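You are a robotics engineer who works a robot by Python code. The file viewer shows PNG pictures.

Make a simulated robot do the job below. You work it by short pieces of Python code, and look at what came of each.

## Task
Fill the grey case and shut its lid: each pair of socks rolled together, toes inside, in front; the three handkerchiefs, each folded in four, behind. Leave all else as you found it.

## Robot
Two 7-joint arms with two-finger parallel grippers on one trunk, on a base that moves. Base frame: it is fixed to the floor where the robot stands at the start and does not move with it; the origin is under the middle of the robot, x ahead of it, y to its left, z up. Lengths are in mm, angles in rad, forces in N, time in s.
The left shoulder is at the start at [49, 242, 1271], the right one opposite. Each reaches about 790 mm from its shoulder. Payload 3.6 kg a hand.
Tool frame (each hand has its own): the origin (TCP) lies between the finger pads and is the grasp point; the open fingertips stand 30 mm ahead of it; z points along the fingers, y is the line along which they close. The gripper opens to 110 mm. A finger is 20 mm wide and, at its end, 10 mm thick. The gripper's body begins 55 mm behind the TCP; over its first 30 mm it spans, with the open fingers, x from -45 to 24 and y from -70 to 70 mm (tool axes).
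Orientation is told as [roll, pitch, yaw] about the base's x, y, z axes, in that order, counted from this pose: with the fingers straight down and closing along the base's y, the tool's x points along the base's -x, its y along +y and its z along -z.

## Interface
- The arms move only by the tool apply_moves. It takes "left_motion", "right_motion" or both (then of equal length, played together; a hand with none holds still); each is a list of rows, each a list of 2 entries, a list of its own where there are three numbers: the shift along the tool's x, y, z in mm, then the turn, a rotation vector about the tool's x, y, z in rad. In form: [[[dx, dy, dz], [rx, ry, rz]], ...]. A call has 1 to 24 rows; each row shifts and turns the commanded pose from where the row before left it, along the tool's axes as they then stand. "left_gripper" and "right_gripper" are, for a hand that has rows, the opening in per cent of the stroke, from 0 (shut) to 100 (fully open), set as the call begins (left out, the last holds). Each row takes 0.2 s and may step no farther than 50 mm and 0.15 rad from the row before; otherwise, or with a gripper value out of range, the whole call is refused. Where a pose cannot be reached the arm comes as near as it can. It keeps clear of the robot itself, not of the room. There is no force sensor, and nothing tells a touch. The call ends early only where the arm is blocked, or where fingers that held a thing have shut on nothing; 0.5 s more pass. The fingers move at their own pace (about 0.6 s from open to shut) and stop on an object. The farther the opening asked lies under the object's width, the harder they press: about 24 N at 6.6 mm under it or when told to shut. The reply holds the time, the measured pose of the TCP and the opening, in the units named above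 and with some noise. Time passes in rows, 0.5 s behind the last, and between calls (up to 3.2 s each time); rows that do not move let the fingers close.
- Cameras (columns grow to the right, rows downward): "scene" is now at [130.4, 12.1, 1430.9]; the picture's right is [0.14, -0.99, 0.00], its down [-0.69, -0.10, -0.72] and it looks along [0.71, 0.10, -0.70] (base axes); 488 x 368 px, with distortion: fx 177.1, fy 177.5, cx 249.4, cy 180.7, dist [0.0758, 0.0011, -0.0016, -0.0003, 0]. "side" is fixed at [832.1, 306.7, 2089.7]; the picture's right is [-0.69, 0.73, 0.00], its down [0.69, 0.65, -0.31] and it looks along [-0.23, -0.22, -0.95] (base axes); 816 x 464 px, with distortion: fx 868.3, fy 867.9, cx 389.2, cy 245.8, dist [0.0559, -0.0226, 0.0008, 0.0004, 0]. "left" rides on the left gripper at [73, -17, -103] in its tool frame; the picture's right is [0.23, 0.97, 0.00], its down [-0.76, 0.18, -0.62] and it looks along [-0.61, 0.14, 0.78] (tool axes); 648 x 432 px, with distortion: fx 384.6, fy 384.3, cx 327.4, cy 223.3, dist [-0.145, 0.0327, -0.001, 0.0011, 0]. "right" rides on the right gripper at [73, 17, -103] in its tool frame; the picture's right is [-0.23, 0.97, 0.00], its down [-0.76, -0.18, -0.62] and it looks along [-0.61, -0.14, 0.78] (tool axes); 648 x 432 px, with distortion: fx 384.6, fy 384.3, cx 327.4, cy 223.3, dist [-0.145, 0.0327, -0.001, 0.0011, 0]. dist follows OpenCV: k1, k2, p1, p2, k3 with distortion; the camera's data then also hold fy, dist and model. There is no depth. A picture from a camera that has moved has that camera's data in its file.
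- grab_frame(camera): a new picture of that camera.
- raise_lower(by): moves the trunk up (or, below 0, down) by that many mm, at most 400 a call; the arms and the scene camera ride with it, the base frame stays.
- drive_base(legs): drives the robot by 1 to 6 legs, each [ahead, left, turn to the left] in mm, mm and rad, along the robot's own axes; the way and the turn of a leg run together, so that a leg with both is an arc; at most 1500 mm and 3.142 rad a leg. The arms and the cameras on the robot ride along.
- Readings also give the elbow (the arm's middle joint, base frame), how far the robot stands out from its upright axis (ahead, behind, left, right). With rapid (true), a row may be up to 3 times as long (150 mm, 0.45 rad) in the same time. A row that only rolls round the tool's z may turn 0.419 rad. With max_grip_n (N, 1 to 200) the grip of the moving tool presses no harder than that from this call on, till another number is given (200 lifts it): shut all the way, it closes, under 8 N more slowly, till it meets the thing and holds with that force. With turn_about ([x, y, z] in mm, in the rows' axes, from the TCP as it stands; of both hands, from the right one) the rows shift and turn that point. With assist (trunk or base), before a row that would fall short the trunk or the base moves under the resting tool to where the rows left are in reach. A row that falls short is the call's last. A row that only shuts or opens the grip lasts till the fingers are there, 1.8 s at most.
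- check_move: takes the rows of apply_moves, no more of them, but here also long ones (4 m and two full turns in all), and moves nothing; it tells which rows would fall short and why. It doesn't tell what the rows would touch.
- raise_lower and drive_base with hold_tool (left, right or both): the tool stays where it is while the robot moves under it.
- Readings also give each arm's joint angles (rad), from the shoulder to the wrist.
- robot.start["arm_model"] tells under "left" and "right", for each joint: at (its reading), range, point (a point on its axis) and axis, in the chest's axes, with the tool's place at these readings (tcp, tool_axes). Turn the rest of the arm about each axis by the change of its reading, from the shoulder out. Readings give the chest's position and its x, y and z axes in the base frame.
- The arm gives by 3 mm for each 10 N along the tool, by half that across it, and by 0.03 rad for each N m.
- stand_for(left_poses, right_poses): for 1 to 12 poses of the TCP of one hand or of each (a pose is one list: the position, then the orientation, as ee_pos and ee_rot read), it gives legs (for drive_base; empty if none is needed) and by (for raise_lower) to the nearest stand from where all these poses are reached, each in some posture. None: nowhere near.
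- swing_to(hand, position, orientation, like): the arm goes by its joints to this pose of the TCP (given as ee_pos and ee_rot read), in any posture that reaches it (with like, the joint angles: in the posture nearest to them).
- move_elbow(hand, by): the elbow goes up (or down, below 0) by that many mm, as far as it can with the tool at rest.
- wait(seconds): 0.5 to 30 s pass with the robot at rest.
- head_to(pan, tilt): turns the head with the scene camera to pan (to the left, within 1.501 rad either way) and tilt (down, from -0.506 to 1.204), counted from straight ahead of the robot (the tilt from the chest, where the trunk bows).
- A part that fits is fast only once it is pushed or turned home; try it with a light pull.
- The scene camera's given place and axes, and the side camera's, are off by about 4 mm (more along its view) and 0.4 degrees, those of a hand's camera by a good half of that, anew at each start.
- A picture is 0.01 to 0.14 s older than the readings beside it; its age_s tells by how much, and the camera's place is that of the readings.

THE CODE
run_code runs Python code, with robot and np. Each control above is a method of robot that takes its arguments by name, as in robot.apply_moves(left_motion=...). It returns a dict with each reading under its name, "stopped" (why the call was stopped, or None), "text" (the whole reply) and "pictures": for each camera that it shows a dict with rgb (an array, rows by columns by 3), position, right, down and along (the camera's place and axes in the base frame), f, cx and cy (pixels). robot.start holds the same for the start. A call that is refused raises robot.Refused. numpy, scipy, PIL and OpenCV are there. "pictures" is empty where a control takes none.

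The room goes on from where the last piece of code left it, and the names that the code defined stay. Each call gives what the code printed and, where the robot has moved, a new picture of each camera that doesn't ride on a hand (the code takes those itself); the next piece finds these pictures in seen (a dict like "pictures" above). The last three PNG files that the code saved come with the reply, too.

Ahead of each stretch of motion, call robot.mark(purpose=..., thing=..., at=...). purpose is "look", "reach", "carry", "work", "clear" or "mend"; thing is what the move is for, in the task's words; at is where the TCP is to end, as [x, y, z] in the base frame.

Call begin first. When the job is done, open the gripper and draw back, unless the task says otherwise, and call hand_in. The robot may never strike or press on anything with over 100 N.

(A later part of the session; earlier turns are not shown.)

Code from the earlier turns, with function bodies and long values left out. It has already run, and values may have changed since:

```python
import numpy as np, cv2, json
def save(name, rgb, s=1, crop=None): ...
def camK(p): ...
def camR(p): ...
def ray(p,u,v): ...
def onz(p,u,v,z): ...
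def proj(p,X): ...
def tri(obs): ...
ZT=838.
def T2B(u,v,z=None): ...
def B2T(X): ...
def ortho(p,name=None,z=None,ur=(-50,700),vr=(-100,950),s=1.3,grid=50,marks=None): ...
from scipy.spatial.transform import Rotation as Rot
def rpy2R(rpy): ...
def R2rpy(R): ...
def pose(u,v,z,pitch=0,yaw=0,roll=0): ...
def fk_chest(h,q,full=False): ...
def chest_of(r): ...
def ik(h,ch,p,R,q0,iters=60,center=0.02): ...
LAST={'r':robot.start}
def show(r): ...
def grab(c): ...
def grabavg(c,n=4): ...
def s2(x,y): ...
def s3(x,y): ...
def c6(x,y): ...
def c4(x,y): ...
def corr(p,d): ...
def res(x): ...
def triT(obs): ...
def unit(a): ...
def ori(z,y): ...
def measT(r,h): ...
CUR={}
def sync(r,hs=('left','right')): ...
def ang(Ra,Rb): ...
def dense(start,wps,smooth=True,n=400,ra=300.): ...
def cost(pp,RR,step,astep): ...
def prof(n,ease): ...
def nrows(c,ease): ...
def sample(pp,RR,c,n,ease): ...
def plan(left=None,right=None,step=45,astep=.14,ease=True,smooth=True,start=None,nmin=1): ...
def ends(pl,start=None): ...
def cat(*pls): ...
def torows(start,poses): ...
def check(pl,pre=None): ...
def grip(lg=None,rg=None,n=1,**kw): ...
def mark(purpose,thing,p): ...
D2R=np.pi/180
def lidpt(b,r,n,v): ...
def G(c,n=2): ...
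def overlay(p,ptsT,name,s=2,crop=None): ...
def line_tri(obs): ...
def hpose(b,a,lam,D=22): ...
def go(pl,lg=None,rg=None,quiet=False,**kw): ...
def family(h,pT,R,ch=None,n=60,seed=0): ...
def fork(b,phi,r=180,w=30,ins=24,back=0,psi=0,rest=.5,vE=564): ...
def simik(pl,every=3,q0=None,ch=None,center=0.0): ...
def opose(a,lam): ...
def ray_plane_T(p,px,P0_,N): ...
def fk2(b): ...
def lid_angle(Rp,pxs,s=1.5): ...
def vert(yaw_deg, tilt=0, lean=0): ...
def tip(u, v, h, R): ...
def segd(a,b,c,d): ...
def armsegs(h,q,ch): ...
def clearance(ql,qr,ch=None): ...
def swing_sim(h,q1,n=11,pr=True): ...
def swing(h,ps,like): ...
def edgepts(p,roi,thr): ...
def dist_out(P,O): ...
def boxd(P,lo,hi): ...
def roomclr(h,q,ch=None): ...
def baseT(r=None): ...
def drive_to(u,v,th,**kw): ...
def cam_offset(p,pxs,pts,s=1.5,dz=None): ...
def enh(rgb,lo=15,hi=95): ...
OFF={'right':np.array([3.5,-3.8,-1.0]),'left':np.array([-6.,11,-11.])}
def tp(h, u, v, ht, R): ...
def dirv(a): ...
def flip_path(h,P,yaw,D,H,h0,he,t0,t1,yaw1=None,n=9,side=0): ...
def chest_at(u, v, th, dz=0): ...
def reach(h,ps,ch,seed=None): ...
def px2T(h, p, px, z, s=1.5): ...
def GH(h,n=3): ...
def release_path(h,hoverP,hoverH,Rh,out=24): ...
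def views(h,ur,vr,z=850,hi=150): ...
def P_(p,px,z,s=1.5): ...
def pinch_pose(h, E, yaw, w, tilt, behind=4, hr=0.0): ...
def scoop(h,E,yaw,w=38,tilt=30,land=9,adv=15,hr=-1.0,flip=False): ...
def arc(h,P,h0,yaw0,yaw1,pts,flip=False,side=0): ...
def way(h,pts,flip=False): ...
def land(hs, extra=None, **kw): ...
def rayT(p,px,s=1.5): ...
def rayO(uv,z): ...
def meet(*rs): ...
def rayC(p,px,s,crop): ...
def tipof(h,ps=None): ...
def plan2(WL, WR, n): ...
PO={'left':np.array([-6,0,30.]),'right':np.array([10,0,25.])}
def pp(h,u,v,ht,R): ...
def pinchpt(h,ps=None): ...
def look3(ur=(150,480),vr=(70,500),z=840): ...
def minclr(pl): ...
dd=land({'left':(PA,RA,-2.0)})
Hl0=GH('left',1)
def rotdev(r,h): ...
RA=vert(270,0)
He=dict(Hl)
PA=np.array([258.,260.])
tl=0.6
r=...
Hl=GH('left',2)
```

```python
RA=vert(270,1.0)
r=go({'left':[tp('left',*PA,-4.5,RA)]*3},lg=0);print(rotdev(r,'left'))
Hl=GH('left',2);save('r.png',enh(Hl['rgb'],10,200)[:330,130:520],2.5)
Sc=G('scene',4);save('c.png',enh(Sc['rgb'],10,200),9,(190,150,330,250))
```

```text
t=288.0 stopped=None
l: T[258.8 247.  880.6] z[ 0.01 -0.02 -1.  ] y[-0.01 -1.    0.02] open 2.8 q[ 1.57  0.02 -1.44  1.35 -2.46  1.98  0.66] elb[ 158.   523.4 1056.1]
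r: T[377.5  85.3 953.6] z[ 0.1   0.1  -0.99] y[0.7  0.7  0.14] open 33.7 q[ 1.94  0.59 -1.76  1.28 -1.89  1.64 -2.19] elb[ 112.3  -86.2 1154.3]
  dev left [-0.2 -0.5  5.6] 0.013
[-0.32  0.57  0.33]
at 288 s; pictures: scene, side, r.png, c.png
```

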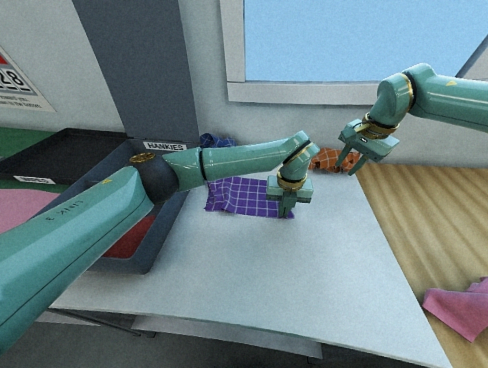

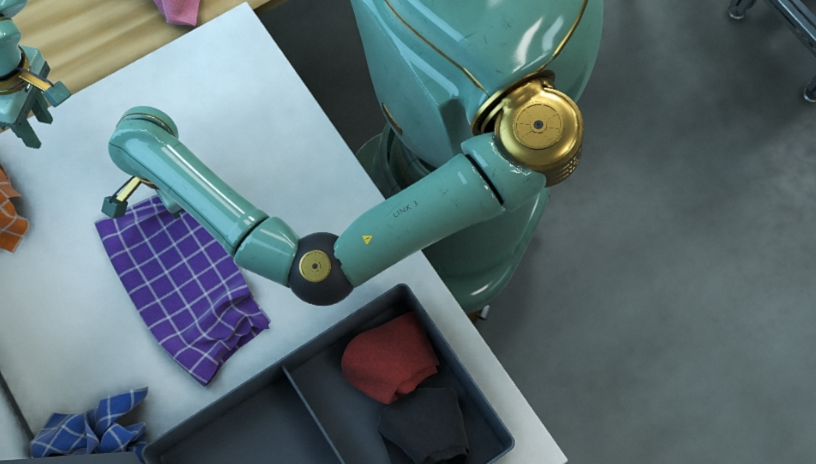

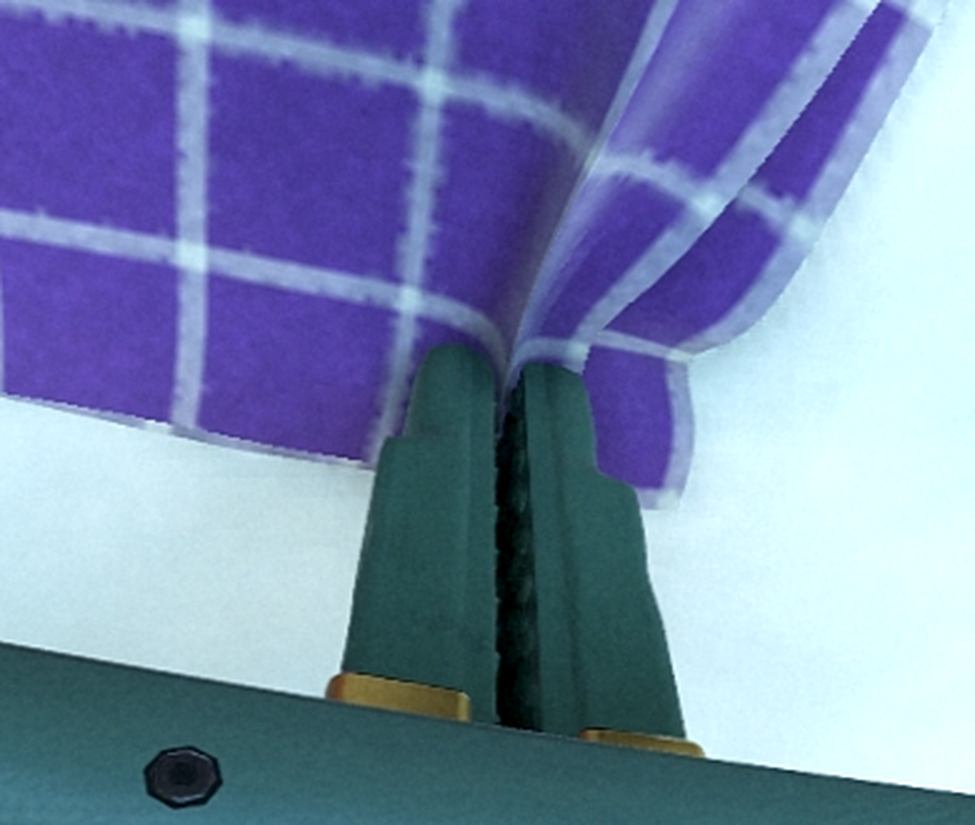

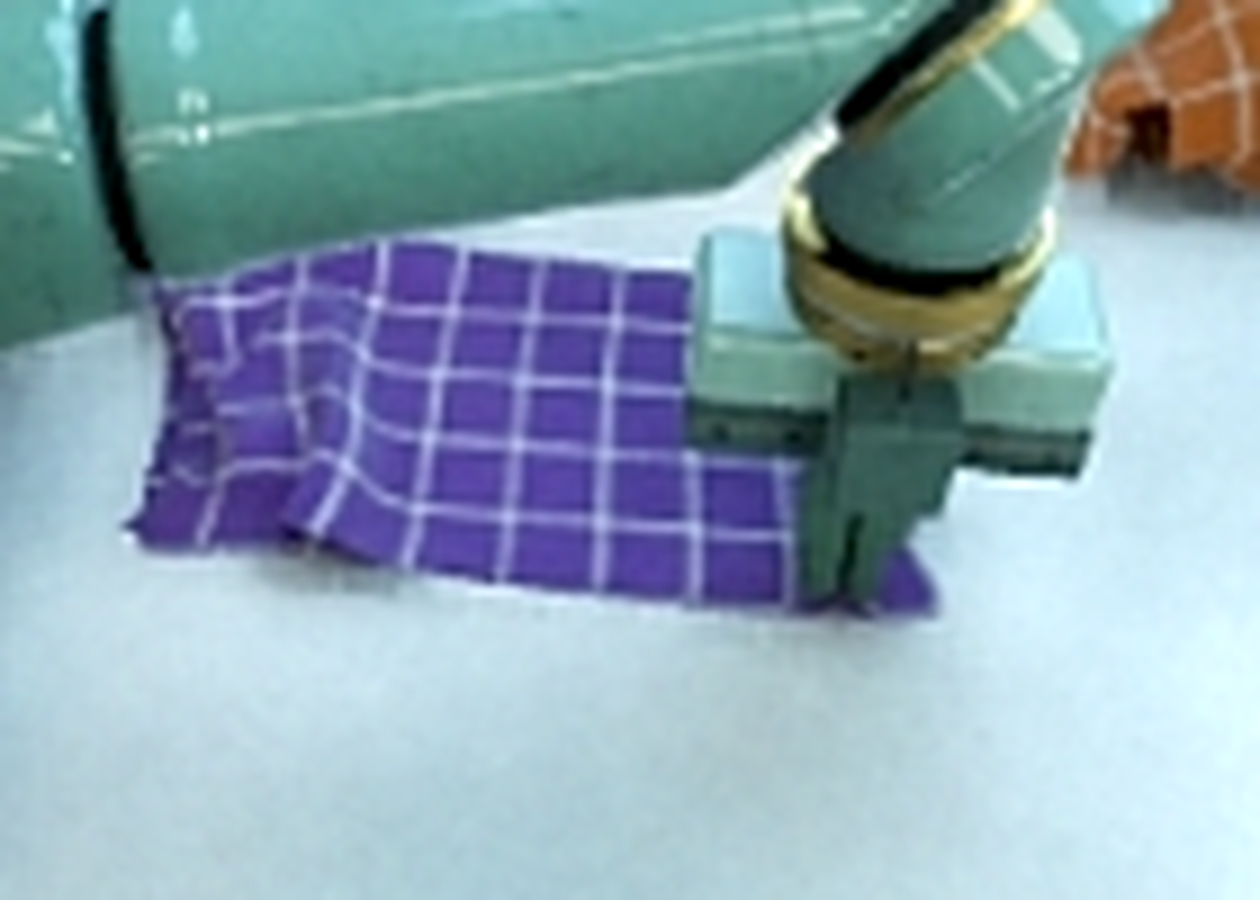

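```python
mark('mend','purple handkerchief',[383,235,ZT+29])
a={'left':[tp('left',*PA,4,RA),tp('left',258,254,18,RA)],'right':[CUR['right']]*2}
e_=ends(a)
b=plan(left=[tp('left',290,250,50,vert(245,0,6)),tp('left',368,250,52,vert(186,-14,18))],right=[tp('right',300,40,110,vert(15,0,25)),tp('right',250,20,125,vert(-5,0,45))],step=42,start=e_)
pl=cat(a,b);t=check(pl);minclr(pl)
if 'every row' in t:
    r=go(pl,lg=34)
    Hl=GH('left',3);save('r.png',enh(Hl['rgb'],10,200),1.5)
    He=dict(Hl);He['rgb']=enh(Hl['rgb'],10,200);ortho(He,'o.png',z=845,ur=(300,440),vr=(170,325),s=6,grid=25)
```

```text
check: every row is in reach
clearance [84, 79, 79, 81, 85, 92, 101, 112, 124, 139, 155, 172, 191, 200] q [ 1.69  0.11 -1.47  1.23 -2.24  1.48 -0.78] [ 1.7   1.26 -1.46  1.71 -1.31  1.47 -1.6 ]
t=291.4 stopped=None
l: T[361.8 245.6 928.8] z[ 0.26 -0.28 -0.92] y[-0.97 -0.1  -0.24] open 33.8 q[ 1.7   0.1  -1.48  1.23 -2.23  1.48 -0.78] elb[ 164.2  548.9 1093.1]
r: T[244.5   2.6 984.7] z[ 0.06  0.71 -0.7 ] y[ 1.   -0.09  0.  ] open 33.7 q[ 1.7   1.26 -1.46  1.71 -1.3   1.47 -1.6 ] elb[ -42.7 -223.2 1110.9]
at 291 s; pictures: scene, side, r.png, o.png
```

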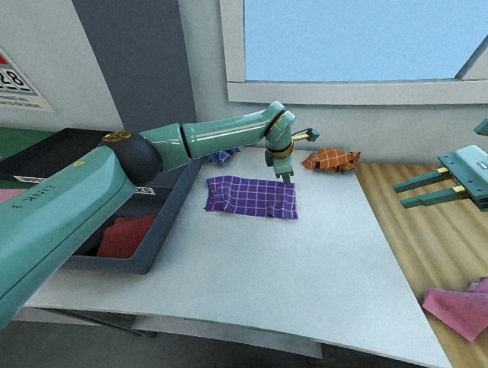

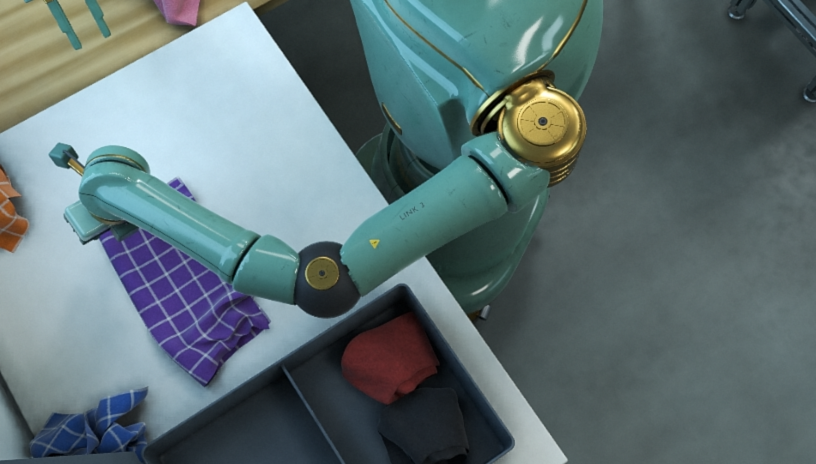

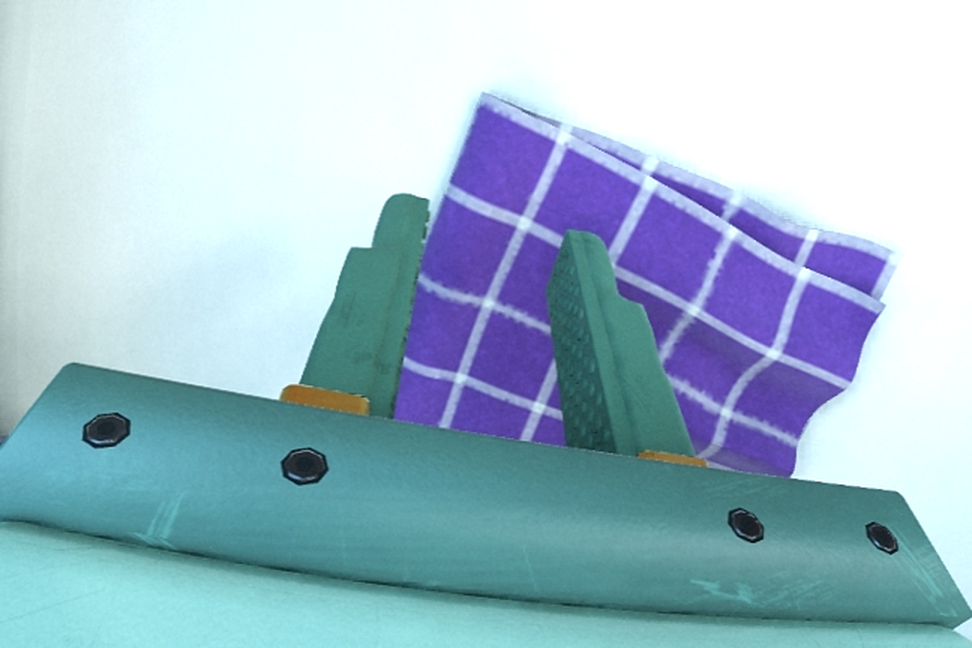

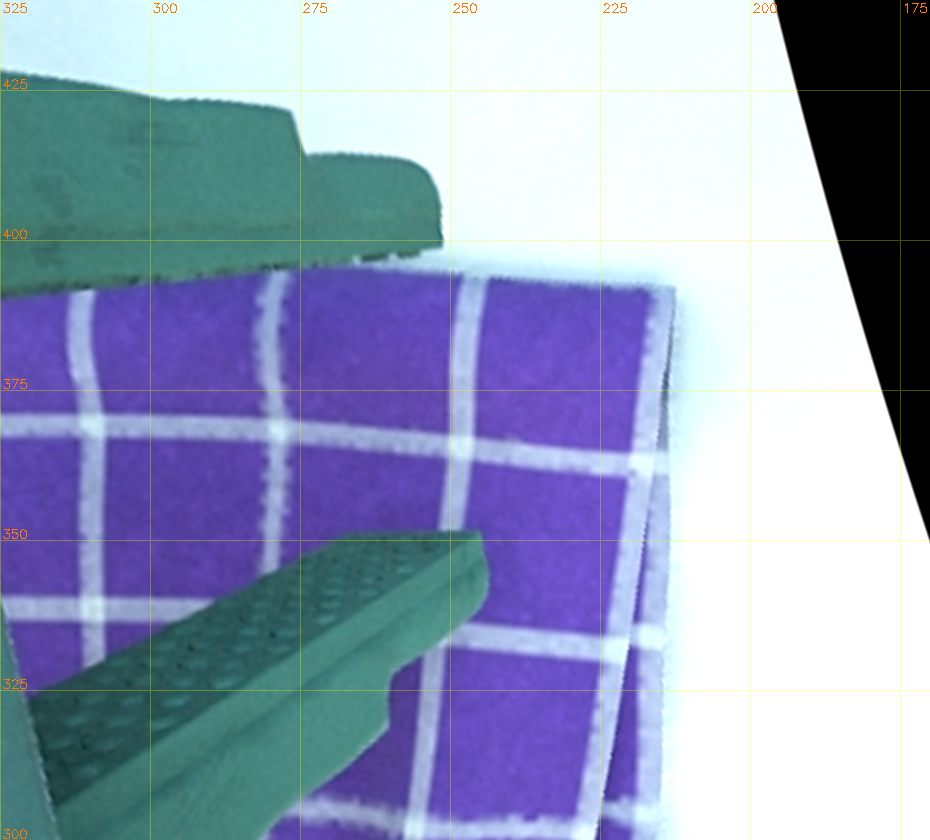

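```python
PB=np.array([382.,224.])
for lean,tl in[(22,0),(28,0),(24,-4),(30,-3)]:
    RB=vert(178,tl,lean);print(lean,tl,reach('left',tp('left',*PB,3,RB),chest_of(LAST['r']),seed=LAST['r']['left_joint angles']))
RB=vert(178,-2.5,26);hb=10*np.sin(26*D2R)
pl=plan(left=[tp('left',*(PB+[-2,6]),hb+14,RB)],step=28);pl['left']+=[tp('left',*PB,hb+4,RB),tp('left',*PB,hb-1.5,RB)]
t=check(pl)
if 'every row' in t:
    r=go(pl,lg=33);print(rotdev(r,'left'))
    Hl=GH('left',2);save('r.png',enh(Hl['rgb'],10,200)[:330,130:520],2.5)
```

```text
22 0 l [383. 222. 880.] err 0.0 0.00 q[ 1.66 -0.18 -1.52  0.51 -1.82  1.5  -1.39] elb[ 150.  459. 1082.]
28 0 l [383. 225. 879.] err 0.0 0.00 q[ 1.62 -0.09 -1.46  0.63 -1.78  1.43 -1.36] elb[ 155.  487. 1070.]
24 -4 l [382. 223. 880.] err 0.0 0.00 q[ 1.64 -0.07 -1.51  0.74 -1.85  1.38 -1.24] elb[ 158.  494. 1075.]
30 -3 l [382. 226. 878.] err 0.0 0.00 q[ 1.59 -0.02 -1.45  0.78 -1.8   1.34 -1.28] elb[ 158.  510. 1063.]
check: every row is in reach
t=292.9 stopped=None
l: T[382.7 224.5 883.5] z[ 0.02 -0.44 -0.9 ] y[-1.    0.03 -0.04] open 33.8 q[ 1.59 -0.07 -1.38  0.72 -1.95  1.45 -1.3 ] elb[ 156.1  493.9 1065.1]
r: T[243.9   2.1 984.6] z[ 0.06  0.71 -0.7 ] y[ 1.   -0.09  0.  ] open 33.7 q[ 1.7   1.26 -1.46  1.71 -1.31  1.47 -1.6 ] elb[ -42.7 -223.2 1110.9]
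  dev left [0.4 0.3 4.2] 0.004
[ 0.06  0.21 -0.08]
at 293 s; pictures: scene, side, r.png
```

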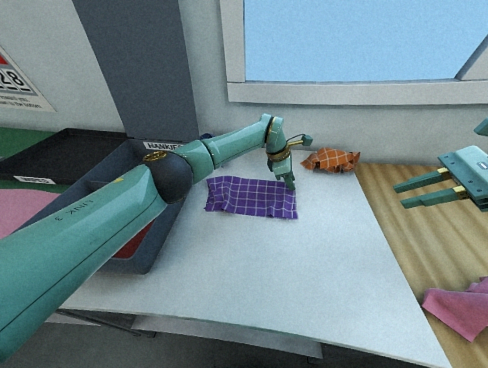

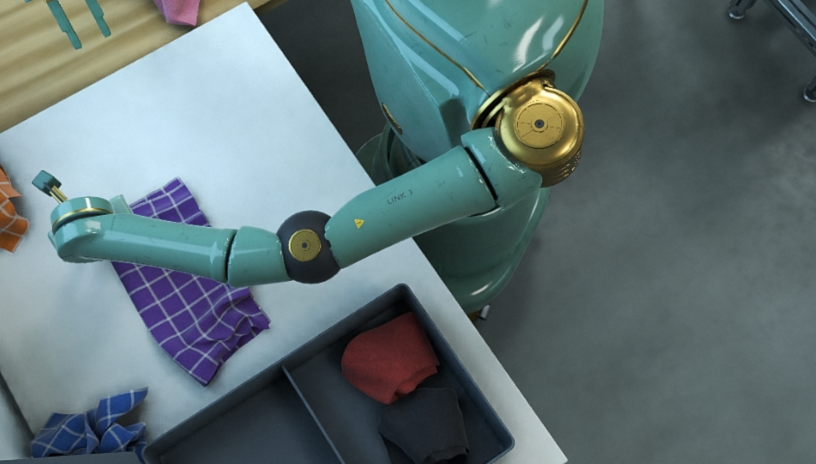

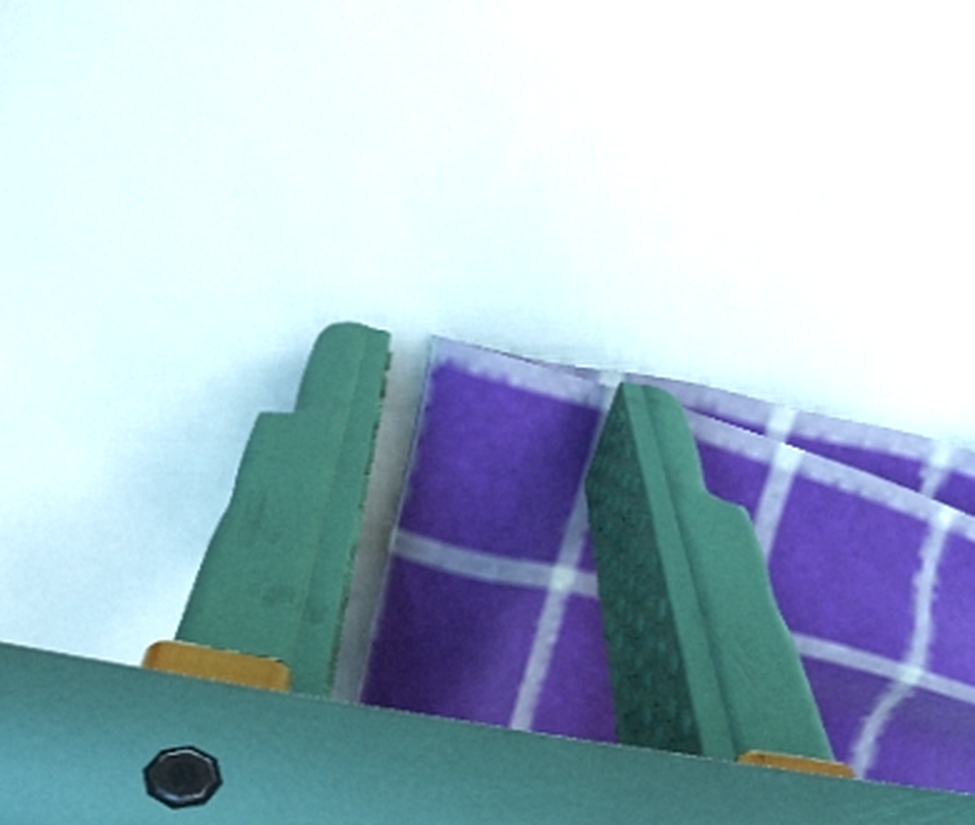

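```python
r=grip(lg=0,n=2)
Hl=GH('left',2);save('r.png',enh(Hl['rgb'],10,200)[:330,130:520],2.5)
```

```text
t=293.6 stopped=None
l: T[382.9 224.4 883.2] z[ 0.02 -0.45 -0.89] y[-1.    0.03 -0.04] open 2.4 q[ 1.59 -0.08 -1.37  0.71 -1.95  1.45 -1.3 ] elb[ 155.4  493.  1065.2]
r: T[243.6   2.3 984.8] z[ 0.06  0.71 -0.7 ] y[ 1.   -0.09  0.  ] open 33.7 q[ 1.7   1.26 -1.46  1.71 -1.31  1.47 -1.6 ] elb[ -42.7 -223.2 1110.9]
  dev left [0.6 0.2 3.9] 0.008
at 294 s; pictures: scene, side, r.png
```

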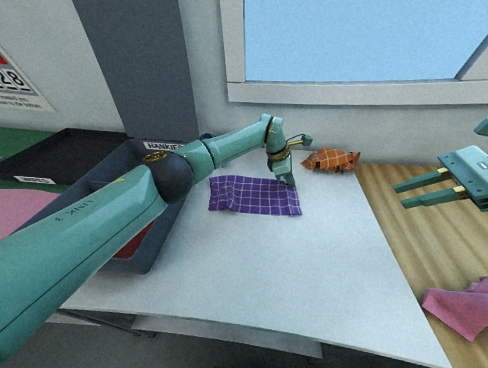

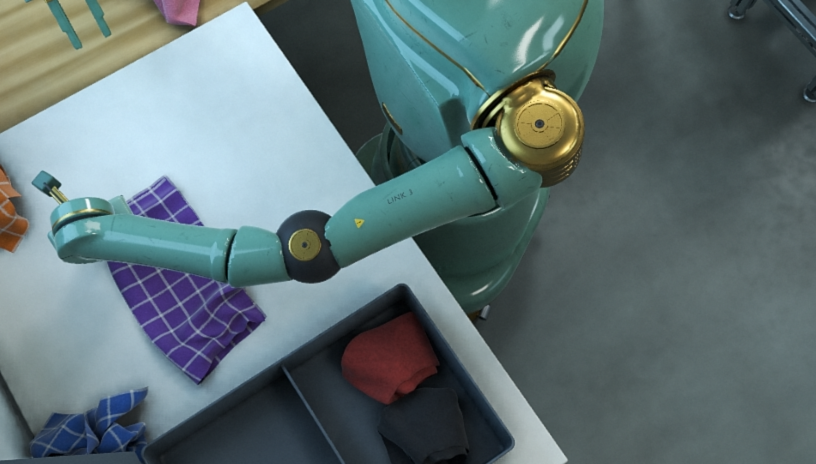

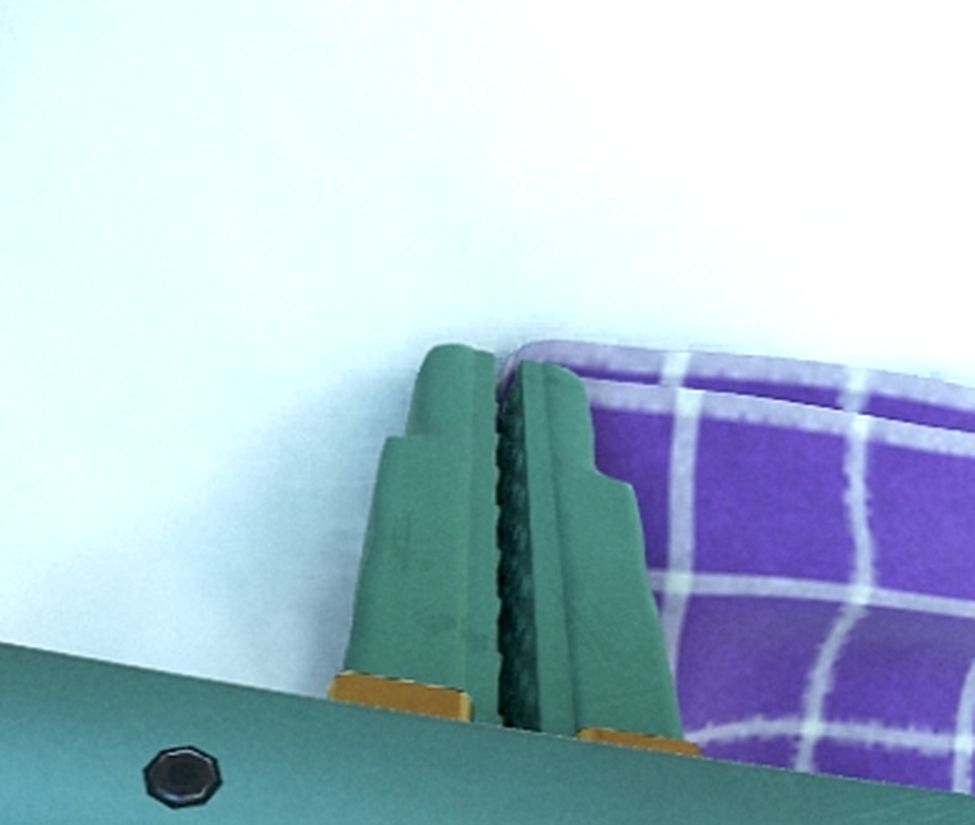

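```python
mark('work','purple handkerchief',[275,370,ZT+365])
WL=[tp('left',372,245,60,vert(178,-2,32)),tp('left',335,310,170,vert(179,0,45)),tp('left',295,355,280,vert(180,0,56)),tp('left',275,370,350,vert(180,0,62))]
WR=[tp('right',252,35,135,vert(-4,0,52)),tp('right',258,90,165,vert(-2,0,64)),tp('right',264,160,195,vert(0,0,75)),tp('right',268,215,215,vert(0,0,80))]
pl=plan2(WL,WR,14);t=check(pl);minclr(pl)
def lookair(crop=(200,30,360,230)):
    Hr=GH('right',1);save('r.png',enh(Hr['rgb'],10,200),1.5)
    Sc=G('scene',1);save('c.png',enh(Sc['rgb'],10,200),6,crop);Ss=G('side',1);save('s.png',enh(Ss['rgb'],10,170),3,(20,20,340,380))
    return Ss,Sc,Hr
if 'every row' in t:
    r=go(pl,rg=60)
```

```text
check: every row is in reach
clearance [213, 214, 214, 216, 221, 229, 235, 238, 238, 237, 234, 231, 228, 226] q [ 1.7   0.62 -0.81  1.59 -1.55  1.6  -0.96] [ 1.51  0.95 -1.28  1.75 -0.73  1.   -1.56]
Traceback (most recent call last):
  File "code161", line 11, in <module>
    r=go(pl,rg=60)
  File "code19", line 11, in go
    r=robot.apply_moves(**a);LAST['r']=r
Refused: row 7 steps farther than a row can; nothing moved
at 294 s; pictures: scene, side
```

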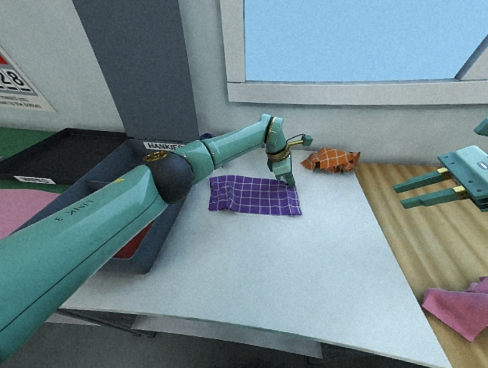

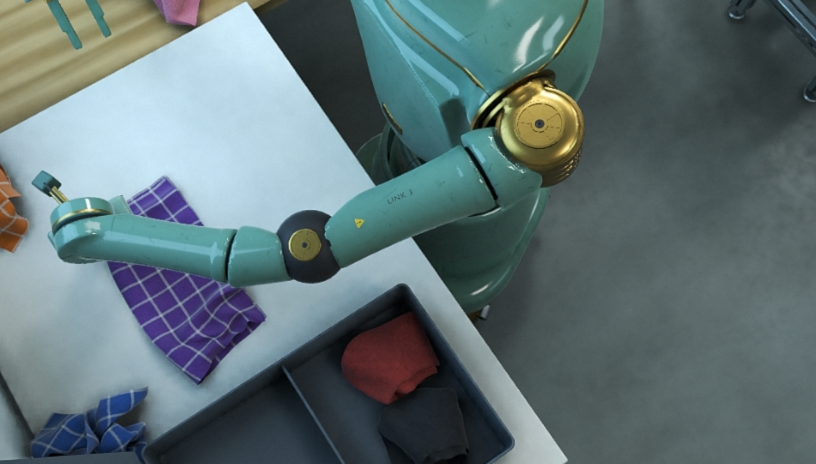

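```python
Ss,Sc,Hr=lookair()
```

```text
at 294 s; pictures: r.png, c.png, s.png
```

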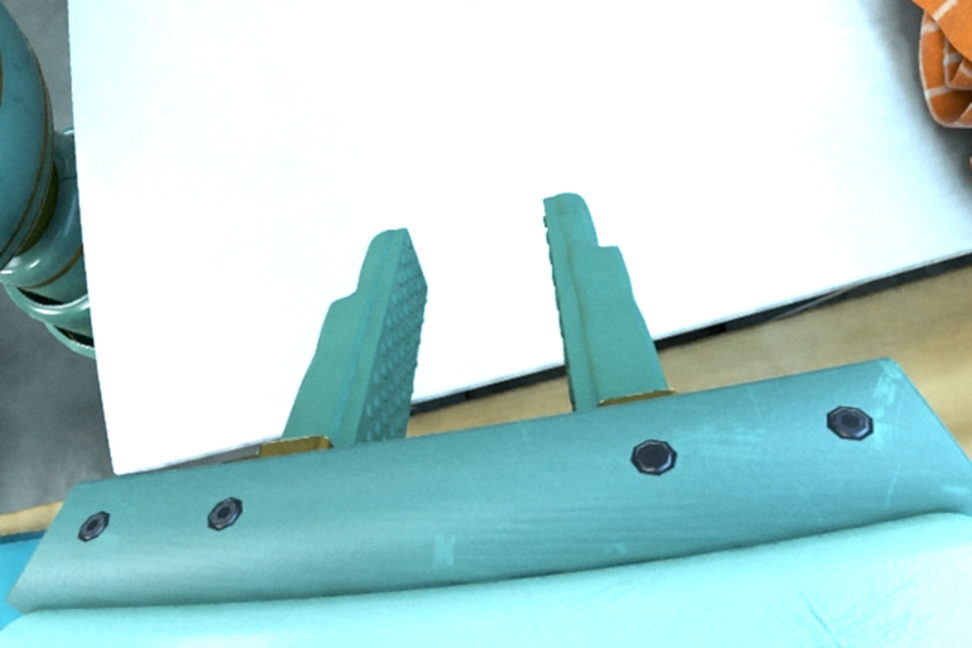

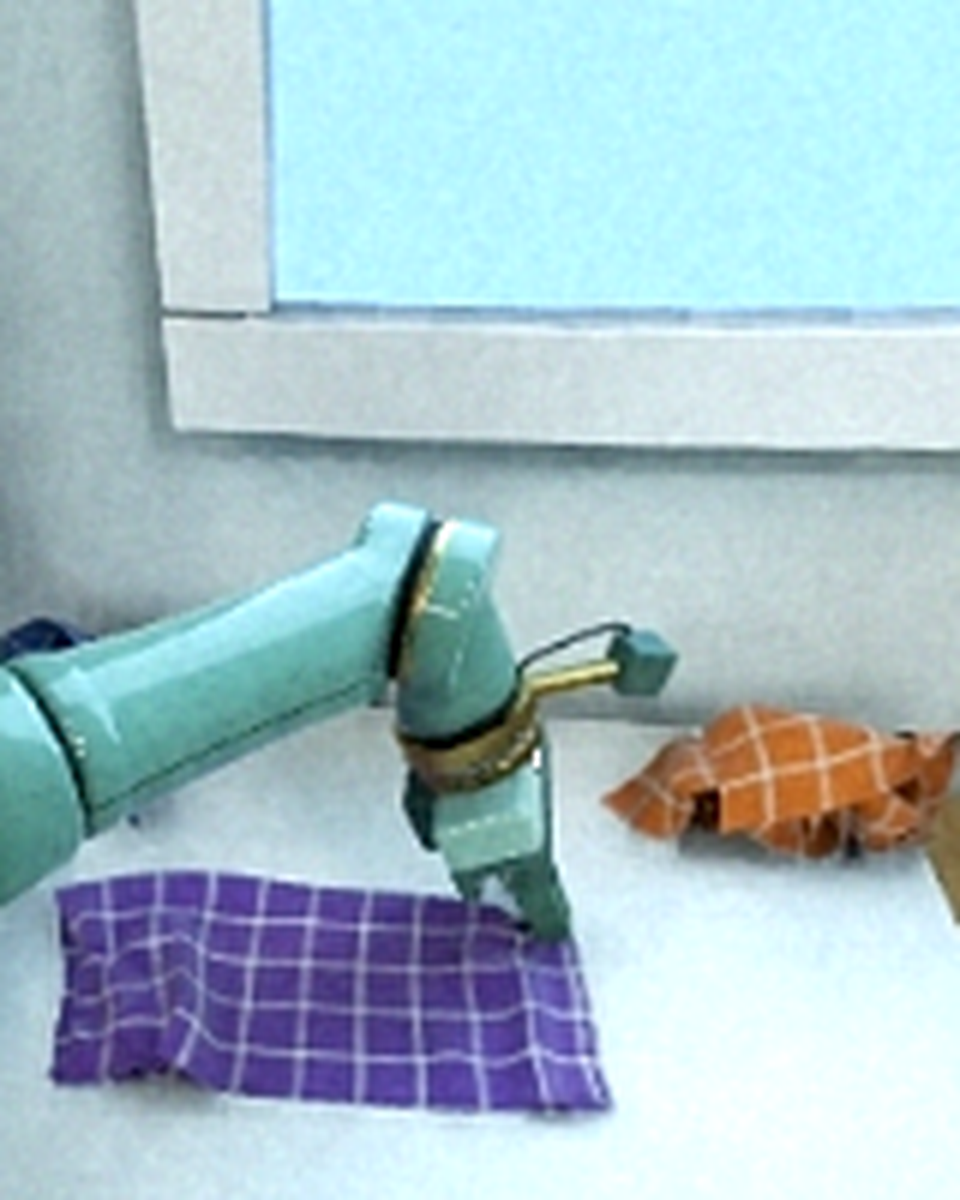

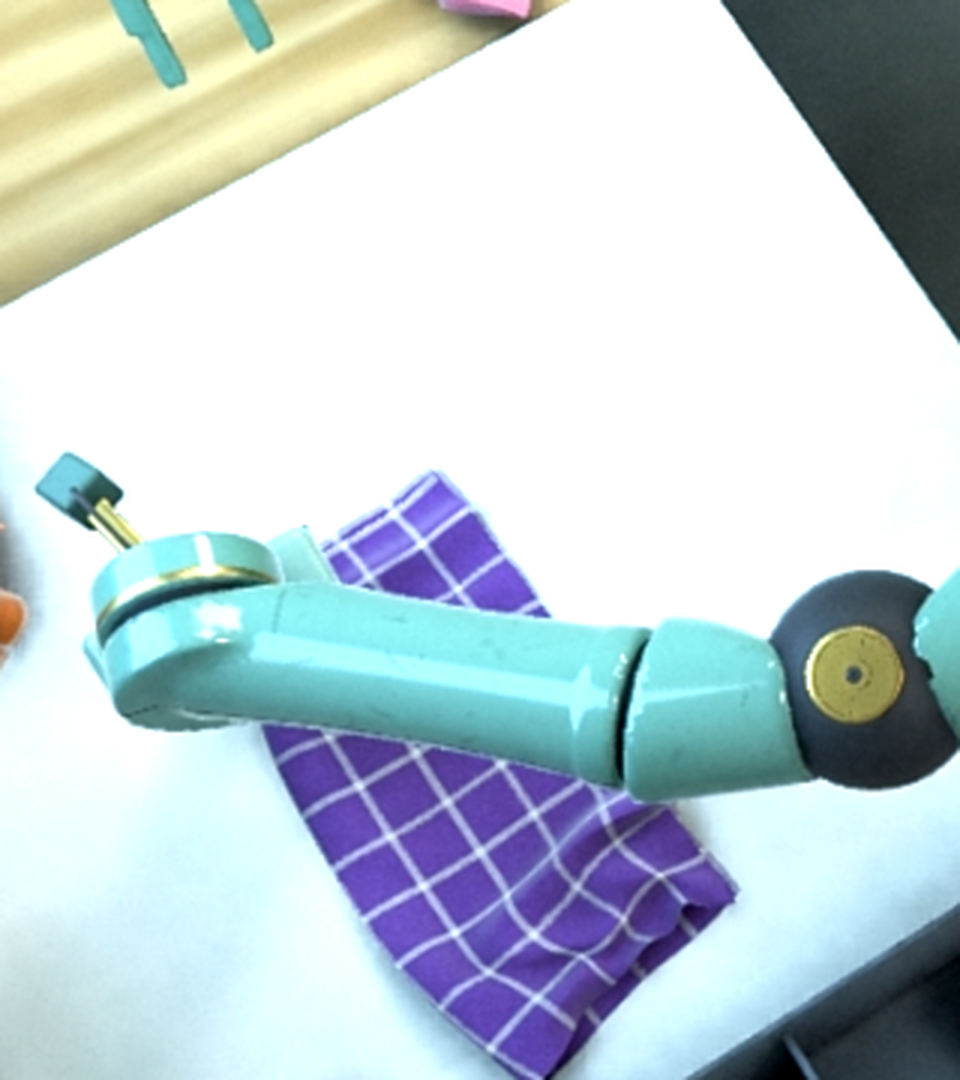

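```python
_plan2=plan2
def plan2(WL,WR,n=6,step=46,astep=.14):
    while True:
        pl=_plan2(WL,WR,n);ok=True
        for h in pl:
            ps=[CUR[h]]+pl[h]
            for a,b in zip(ps,ps[1:]):
                if np.linalg.norm(a[0]-b[0])>step or ang(a[1],b[1])>astep:ok=False
        if ok:return pl
        n+=1
pl=plan2(WL,WR,14);t=check(pl)
if 'every row' in t:
    r=go(pl,rg=60);Ss,Sc,Hr=lookair()
```

```text
check: every row is in reach
t=297.4 stopped=None
l: T[ 276.4  384.6 1213.1] z[ 0.   -0.88 -0.47] y[-1. -0. -0.] open 2.3 q[ 1.7   0.62 -0.8   1.59 -1.55  1.6  -0.96] elb[ 122.6  710.4 1115.1]
r: T[ 264.   189.5 1059. ] z[ 0.    0.99 -0.17] y[ 1. -0. -0.] open 59.8 q[ 1.5   0.95 -1.28  1.76 -0.73  0.99 -1.56] elb[  34.9 -174.1 1070.1]
at 300 s; pictures: scene, side, r.png, c.png, s.png
```

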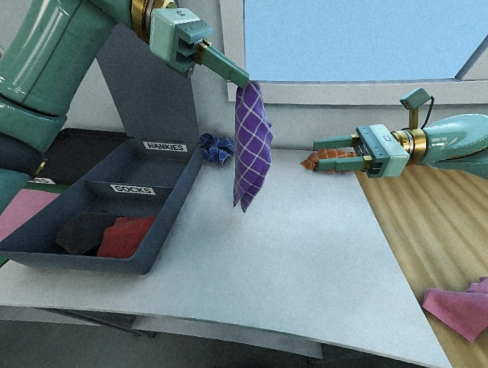

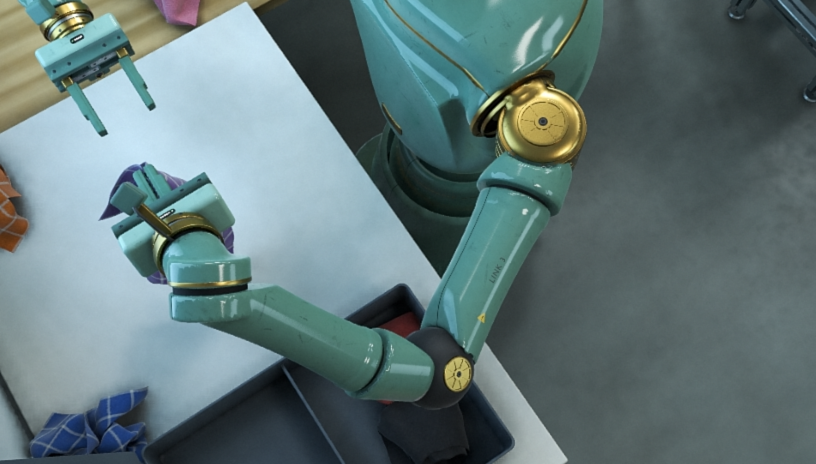

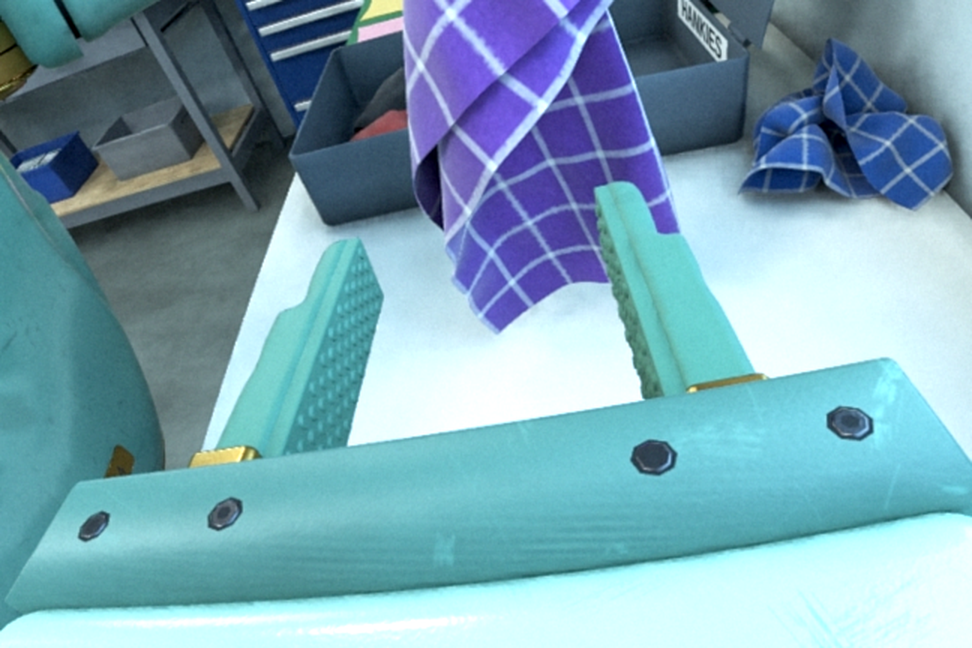

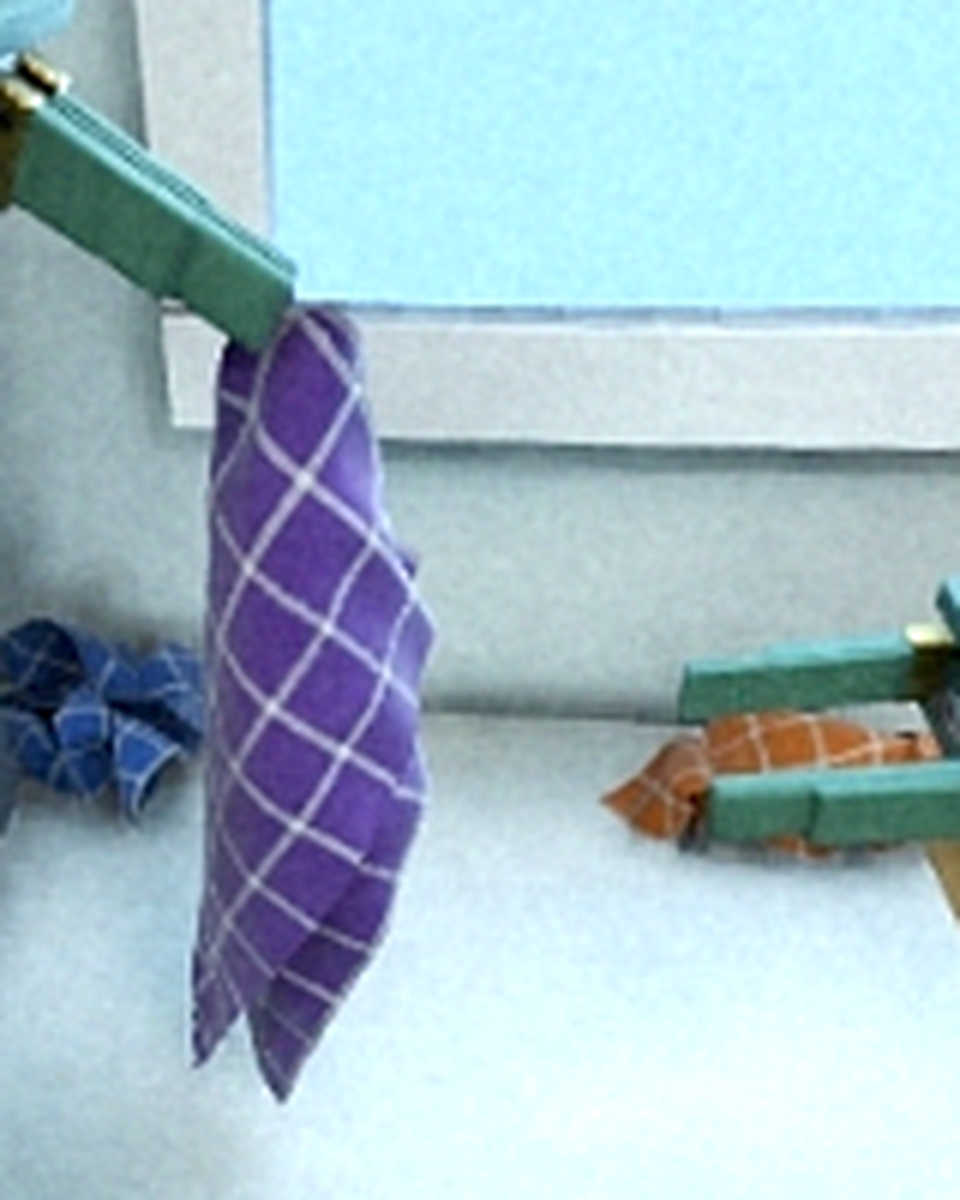

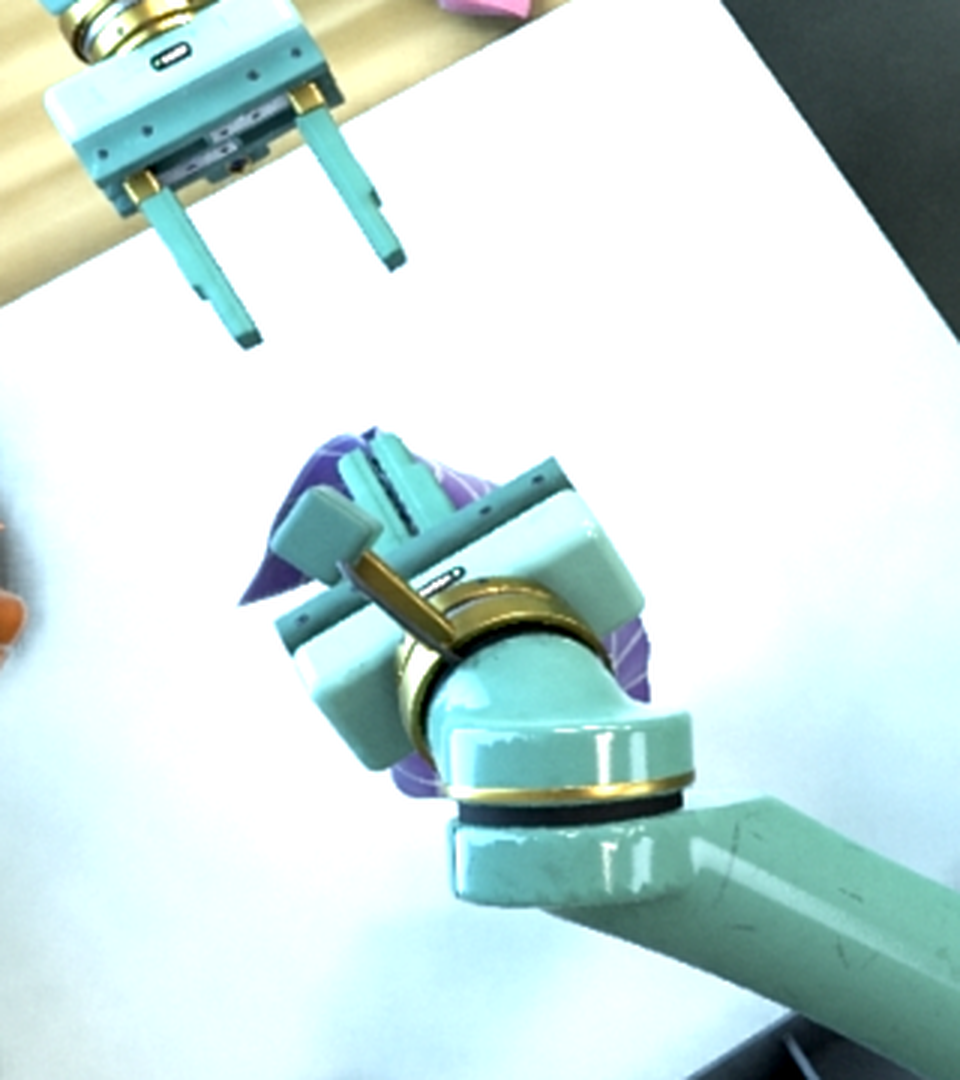

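```python
Ss,Sc,Hr=lookair()
print(OFF,PO,tipof('left'),tipof('right'),baseT())
```

```text
{'right': array([ 3.5, -3.8, -1. ]), 'left': array([ -1. ,  13. , -11.5])} {'left': array([-6.,  0., 30.]), 'right': array([10.,  0., 25.])} [275. 370. 350.] [268. 215. 215.] [-2.484e+02  3.126e+02 -2.300e-02]
at 301 s; pictures: r.png, c.png, s.png
```

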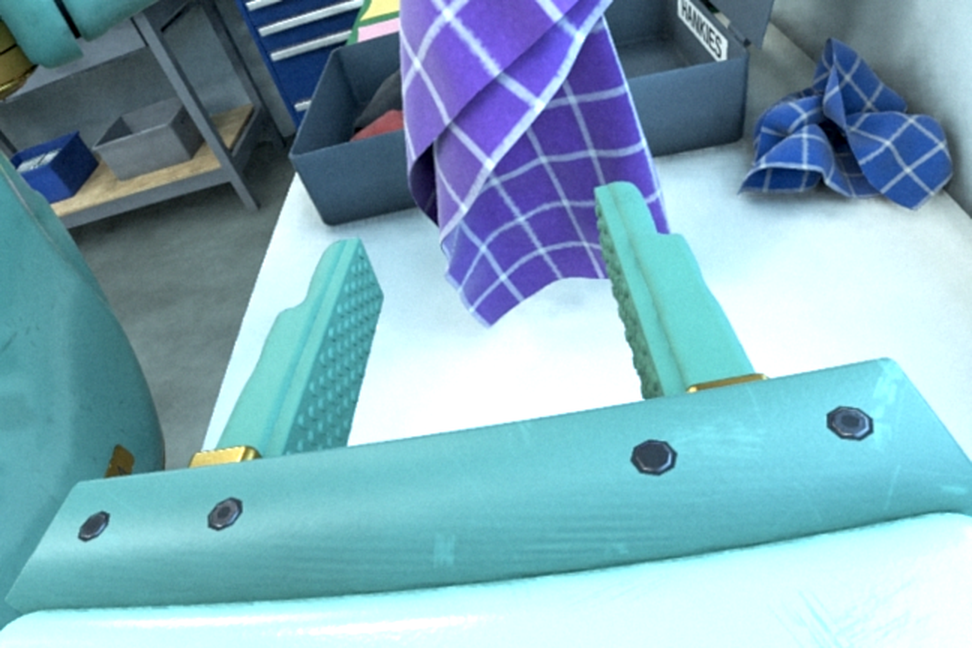

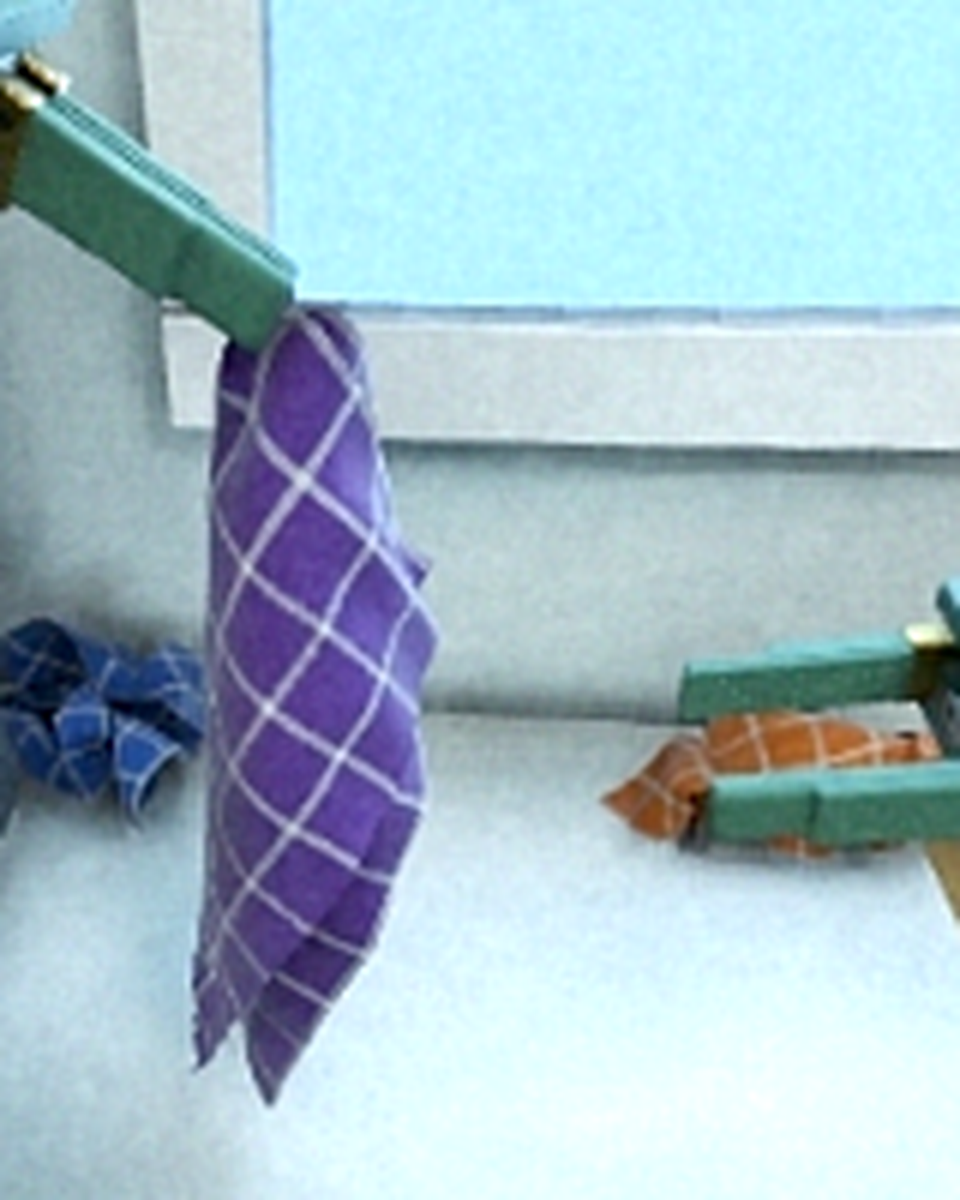

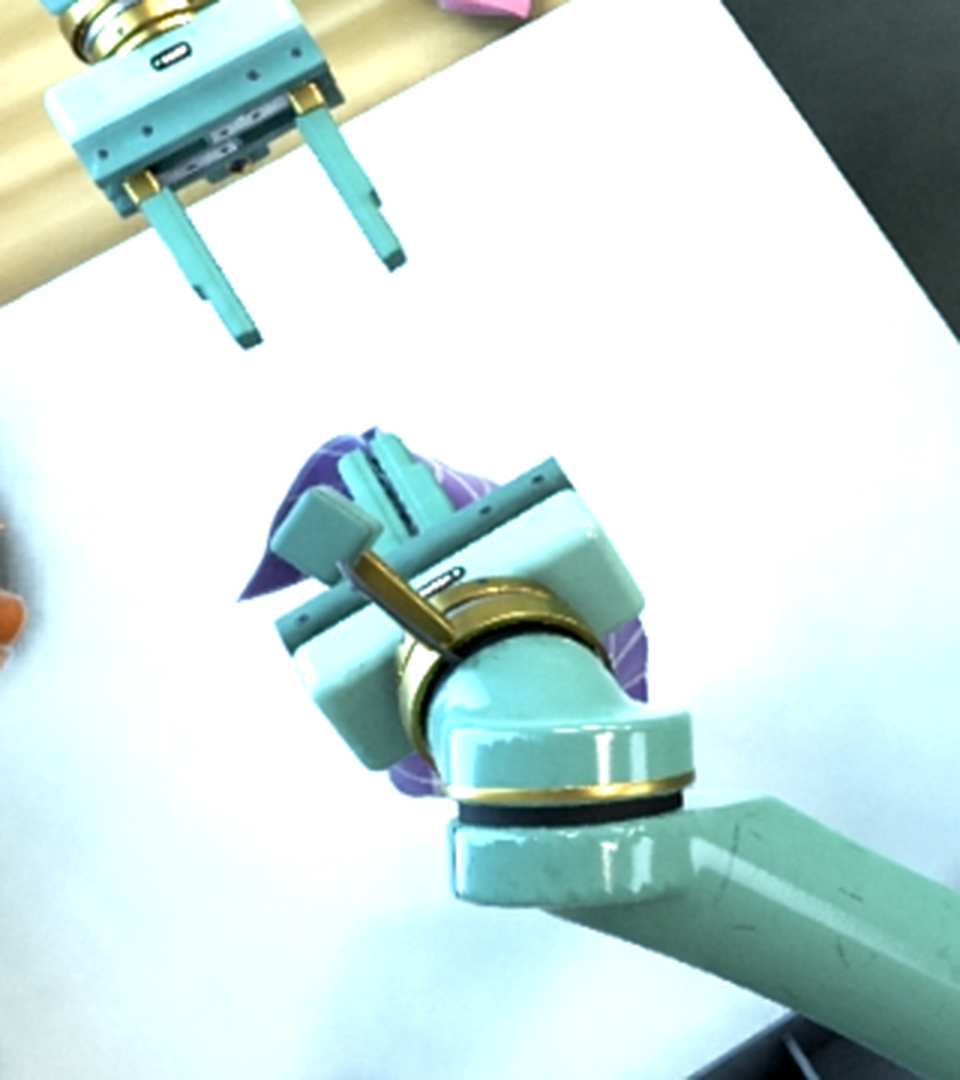

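```python
cc=(200,30,360,230);cs=(20,20,340,380)
print(meet(rayC(Sc,(427,572),6,cc),rayC(Ss,(240,600),3,cs)))
print(meet(rayC(Sc,(437,635),6,cc),rayC(Ss,(240,600),3,cs)))
print(meet(rayC(Sc,(437,635),6,cc),rayC(Ss,(330,440),3,cs)))
print(meet(rayC(Sc,(270,1105),6,cc),rayT(Hr,(490,325))))
print(meet(rayC(Sc,(200,1068),6,cc),rayT(Hr,(443,230))))
Hl=GH('left',2);save('l.png',enh(Hl['rgb'],10,200),1.5)
Sc=G('scene',6);save('c.png',enh(Sc['rgb'],10,200),10,(220,70,300,180))
Ss=G('side',4);save('s.png',enh(Ss['rgb'],5,130),6,(80,140,250,300))
```

```text
(array([359. , 319.6, 228.7]), [4.9, 4.9])
(array([360.7, 309.7, 201.1]), [1.3, 1.3])
(array([289.6, 302.2, 248.8]), [9.6, 9.6])
(array([228.5, 367.9,  25.7]), [0.9, 0.9])
(array([209. , 396.9,  85. ]), [5.5, 5.5])
at 301 s; pictures: l.png, c.png, s.png
```

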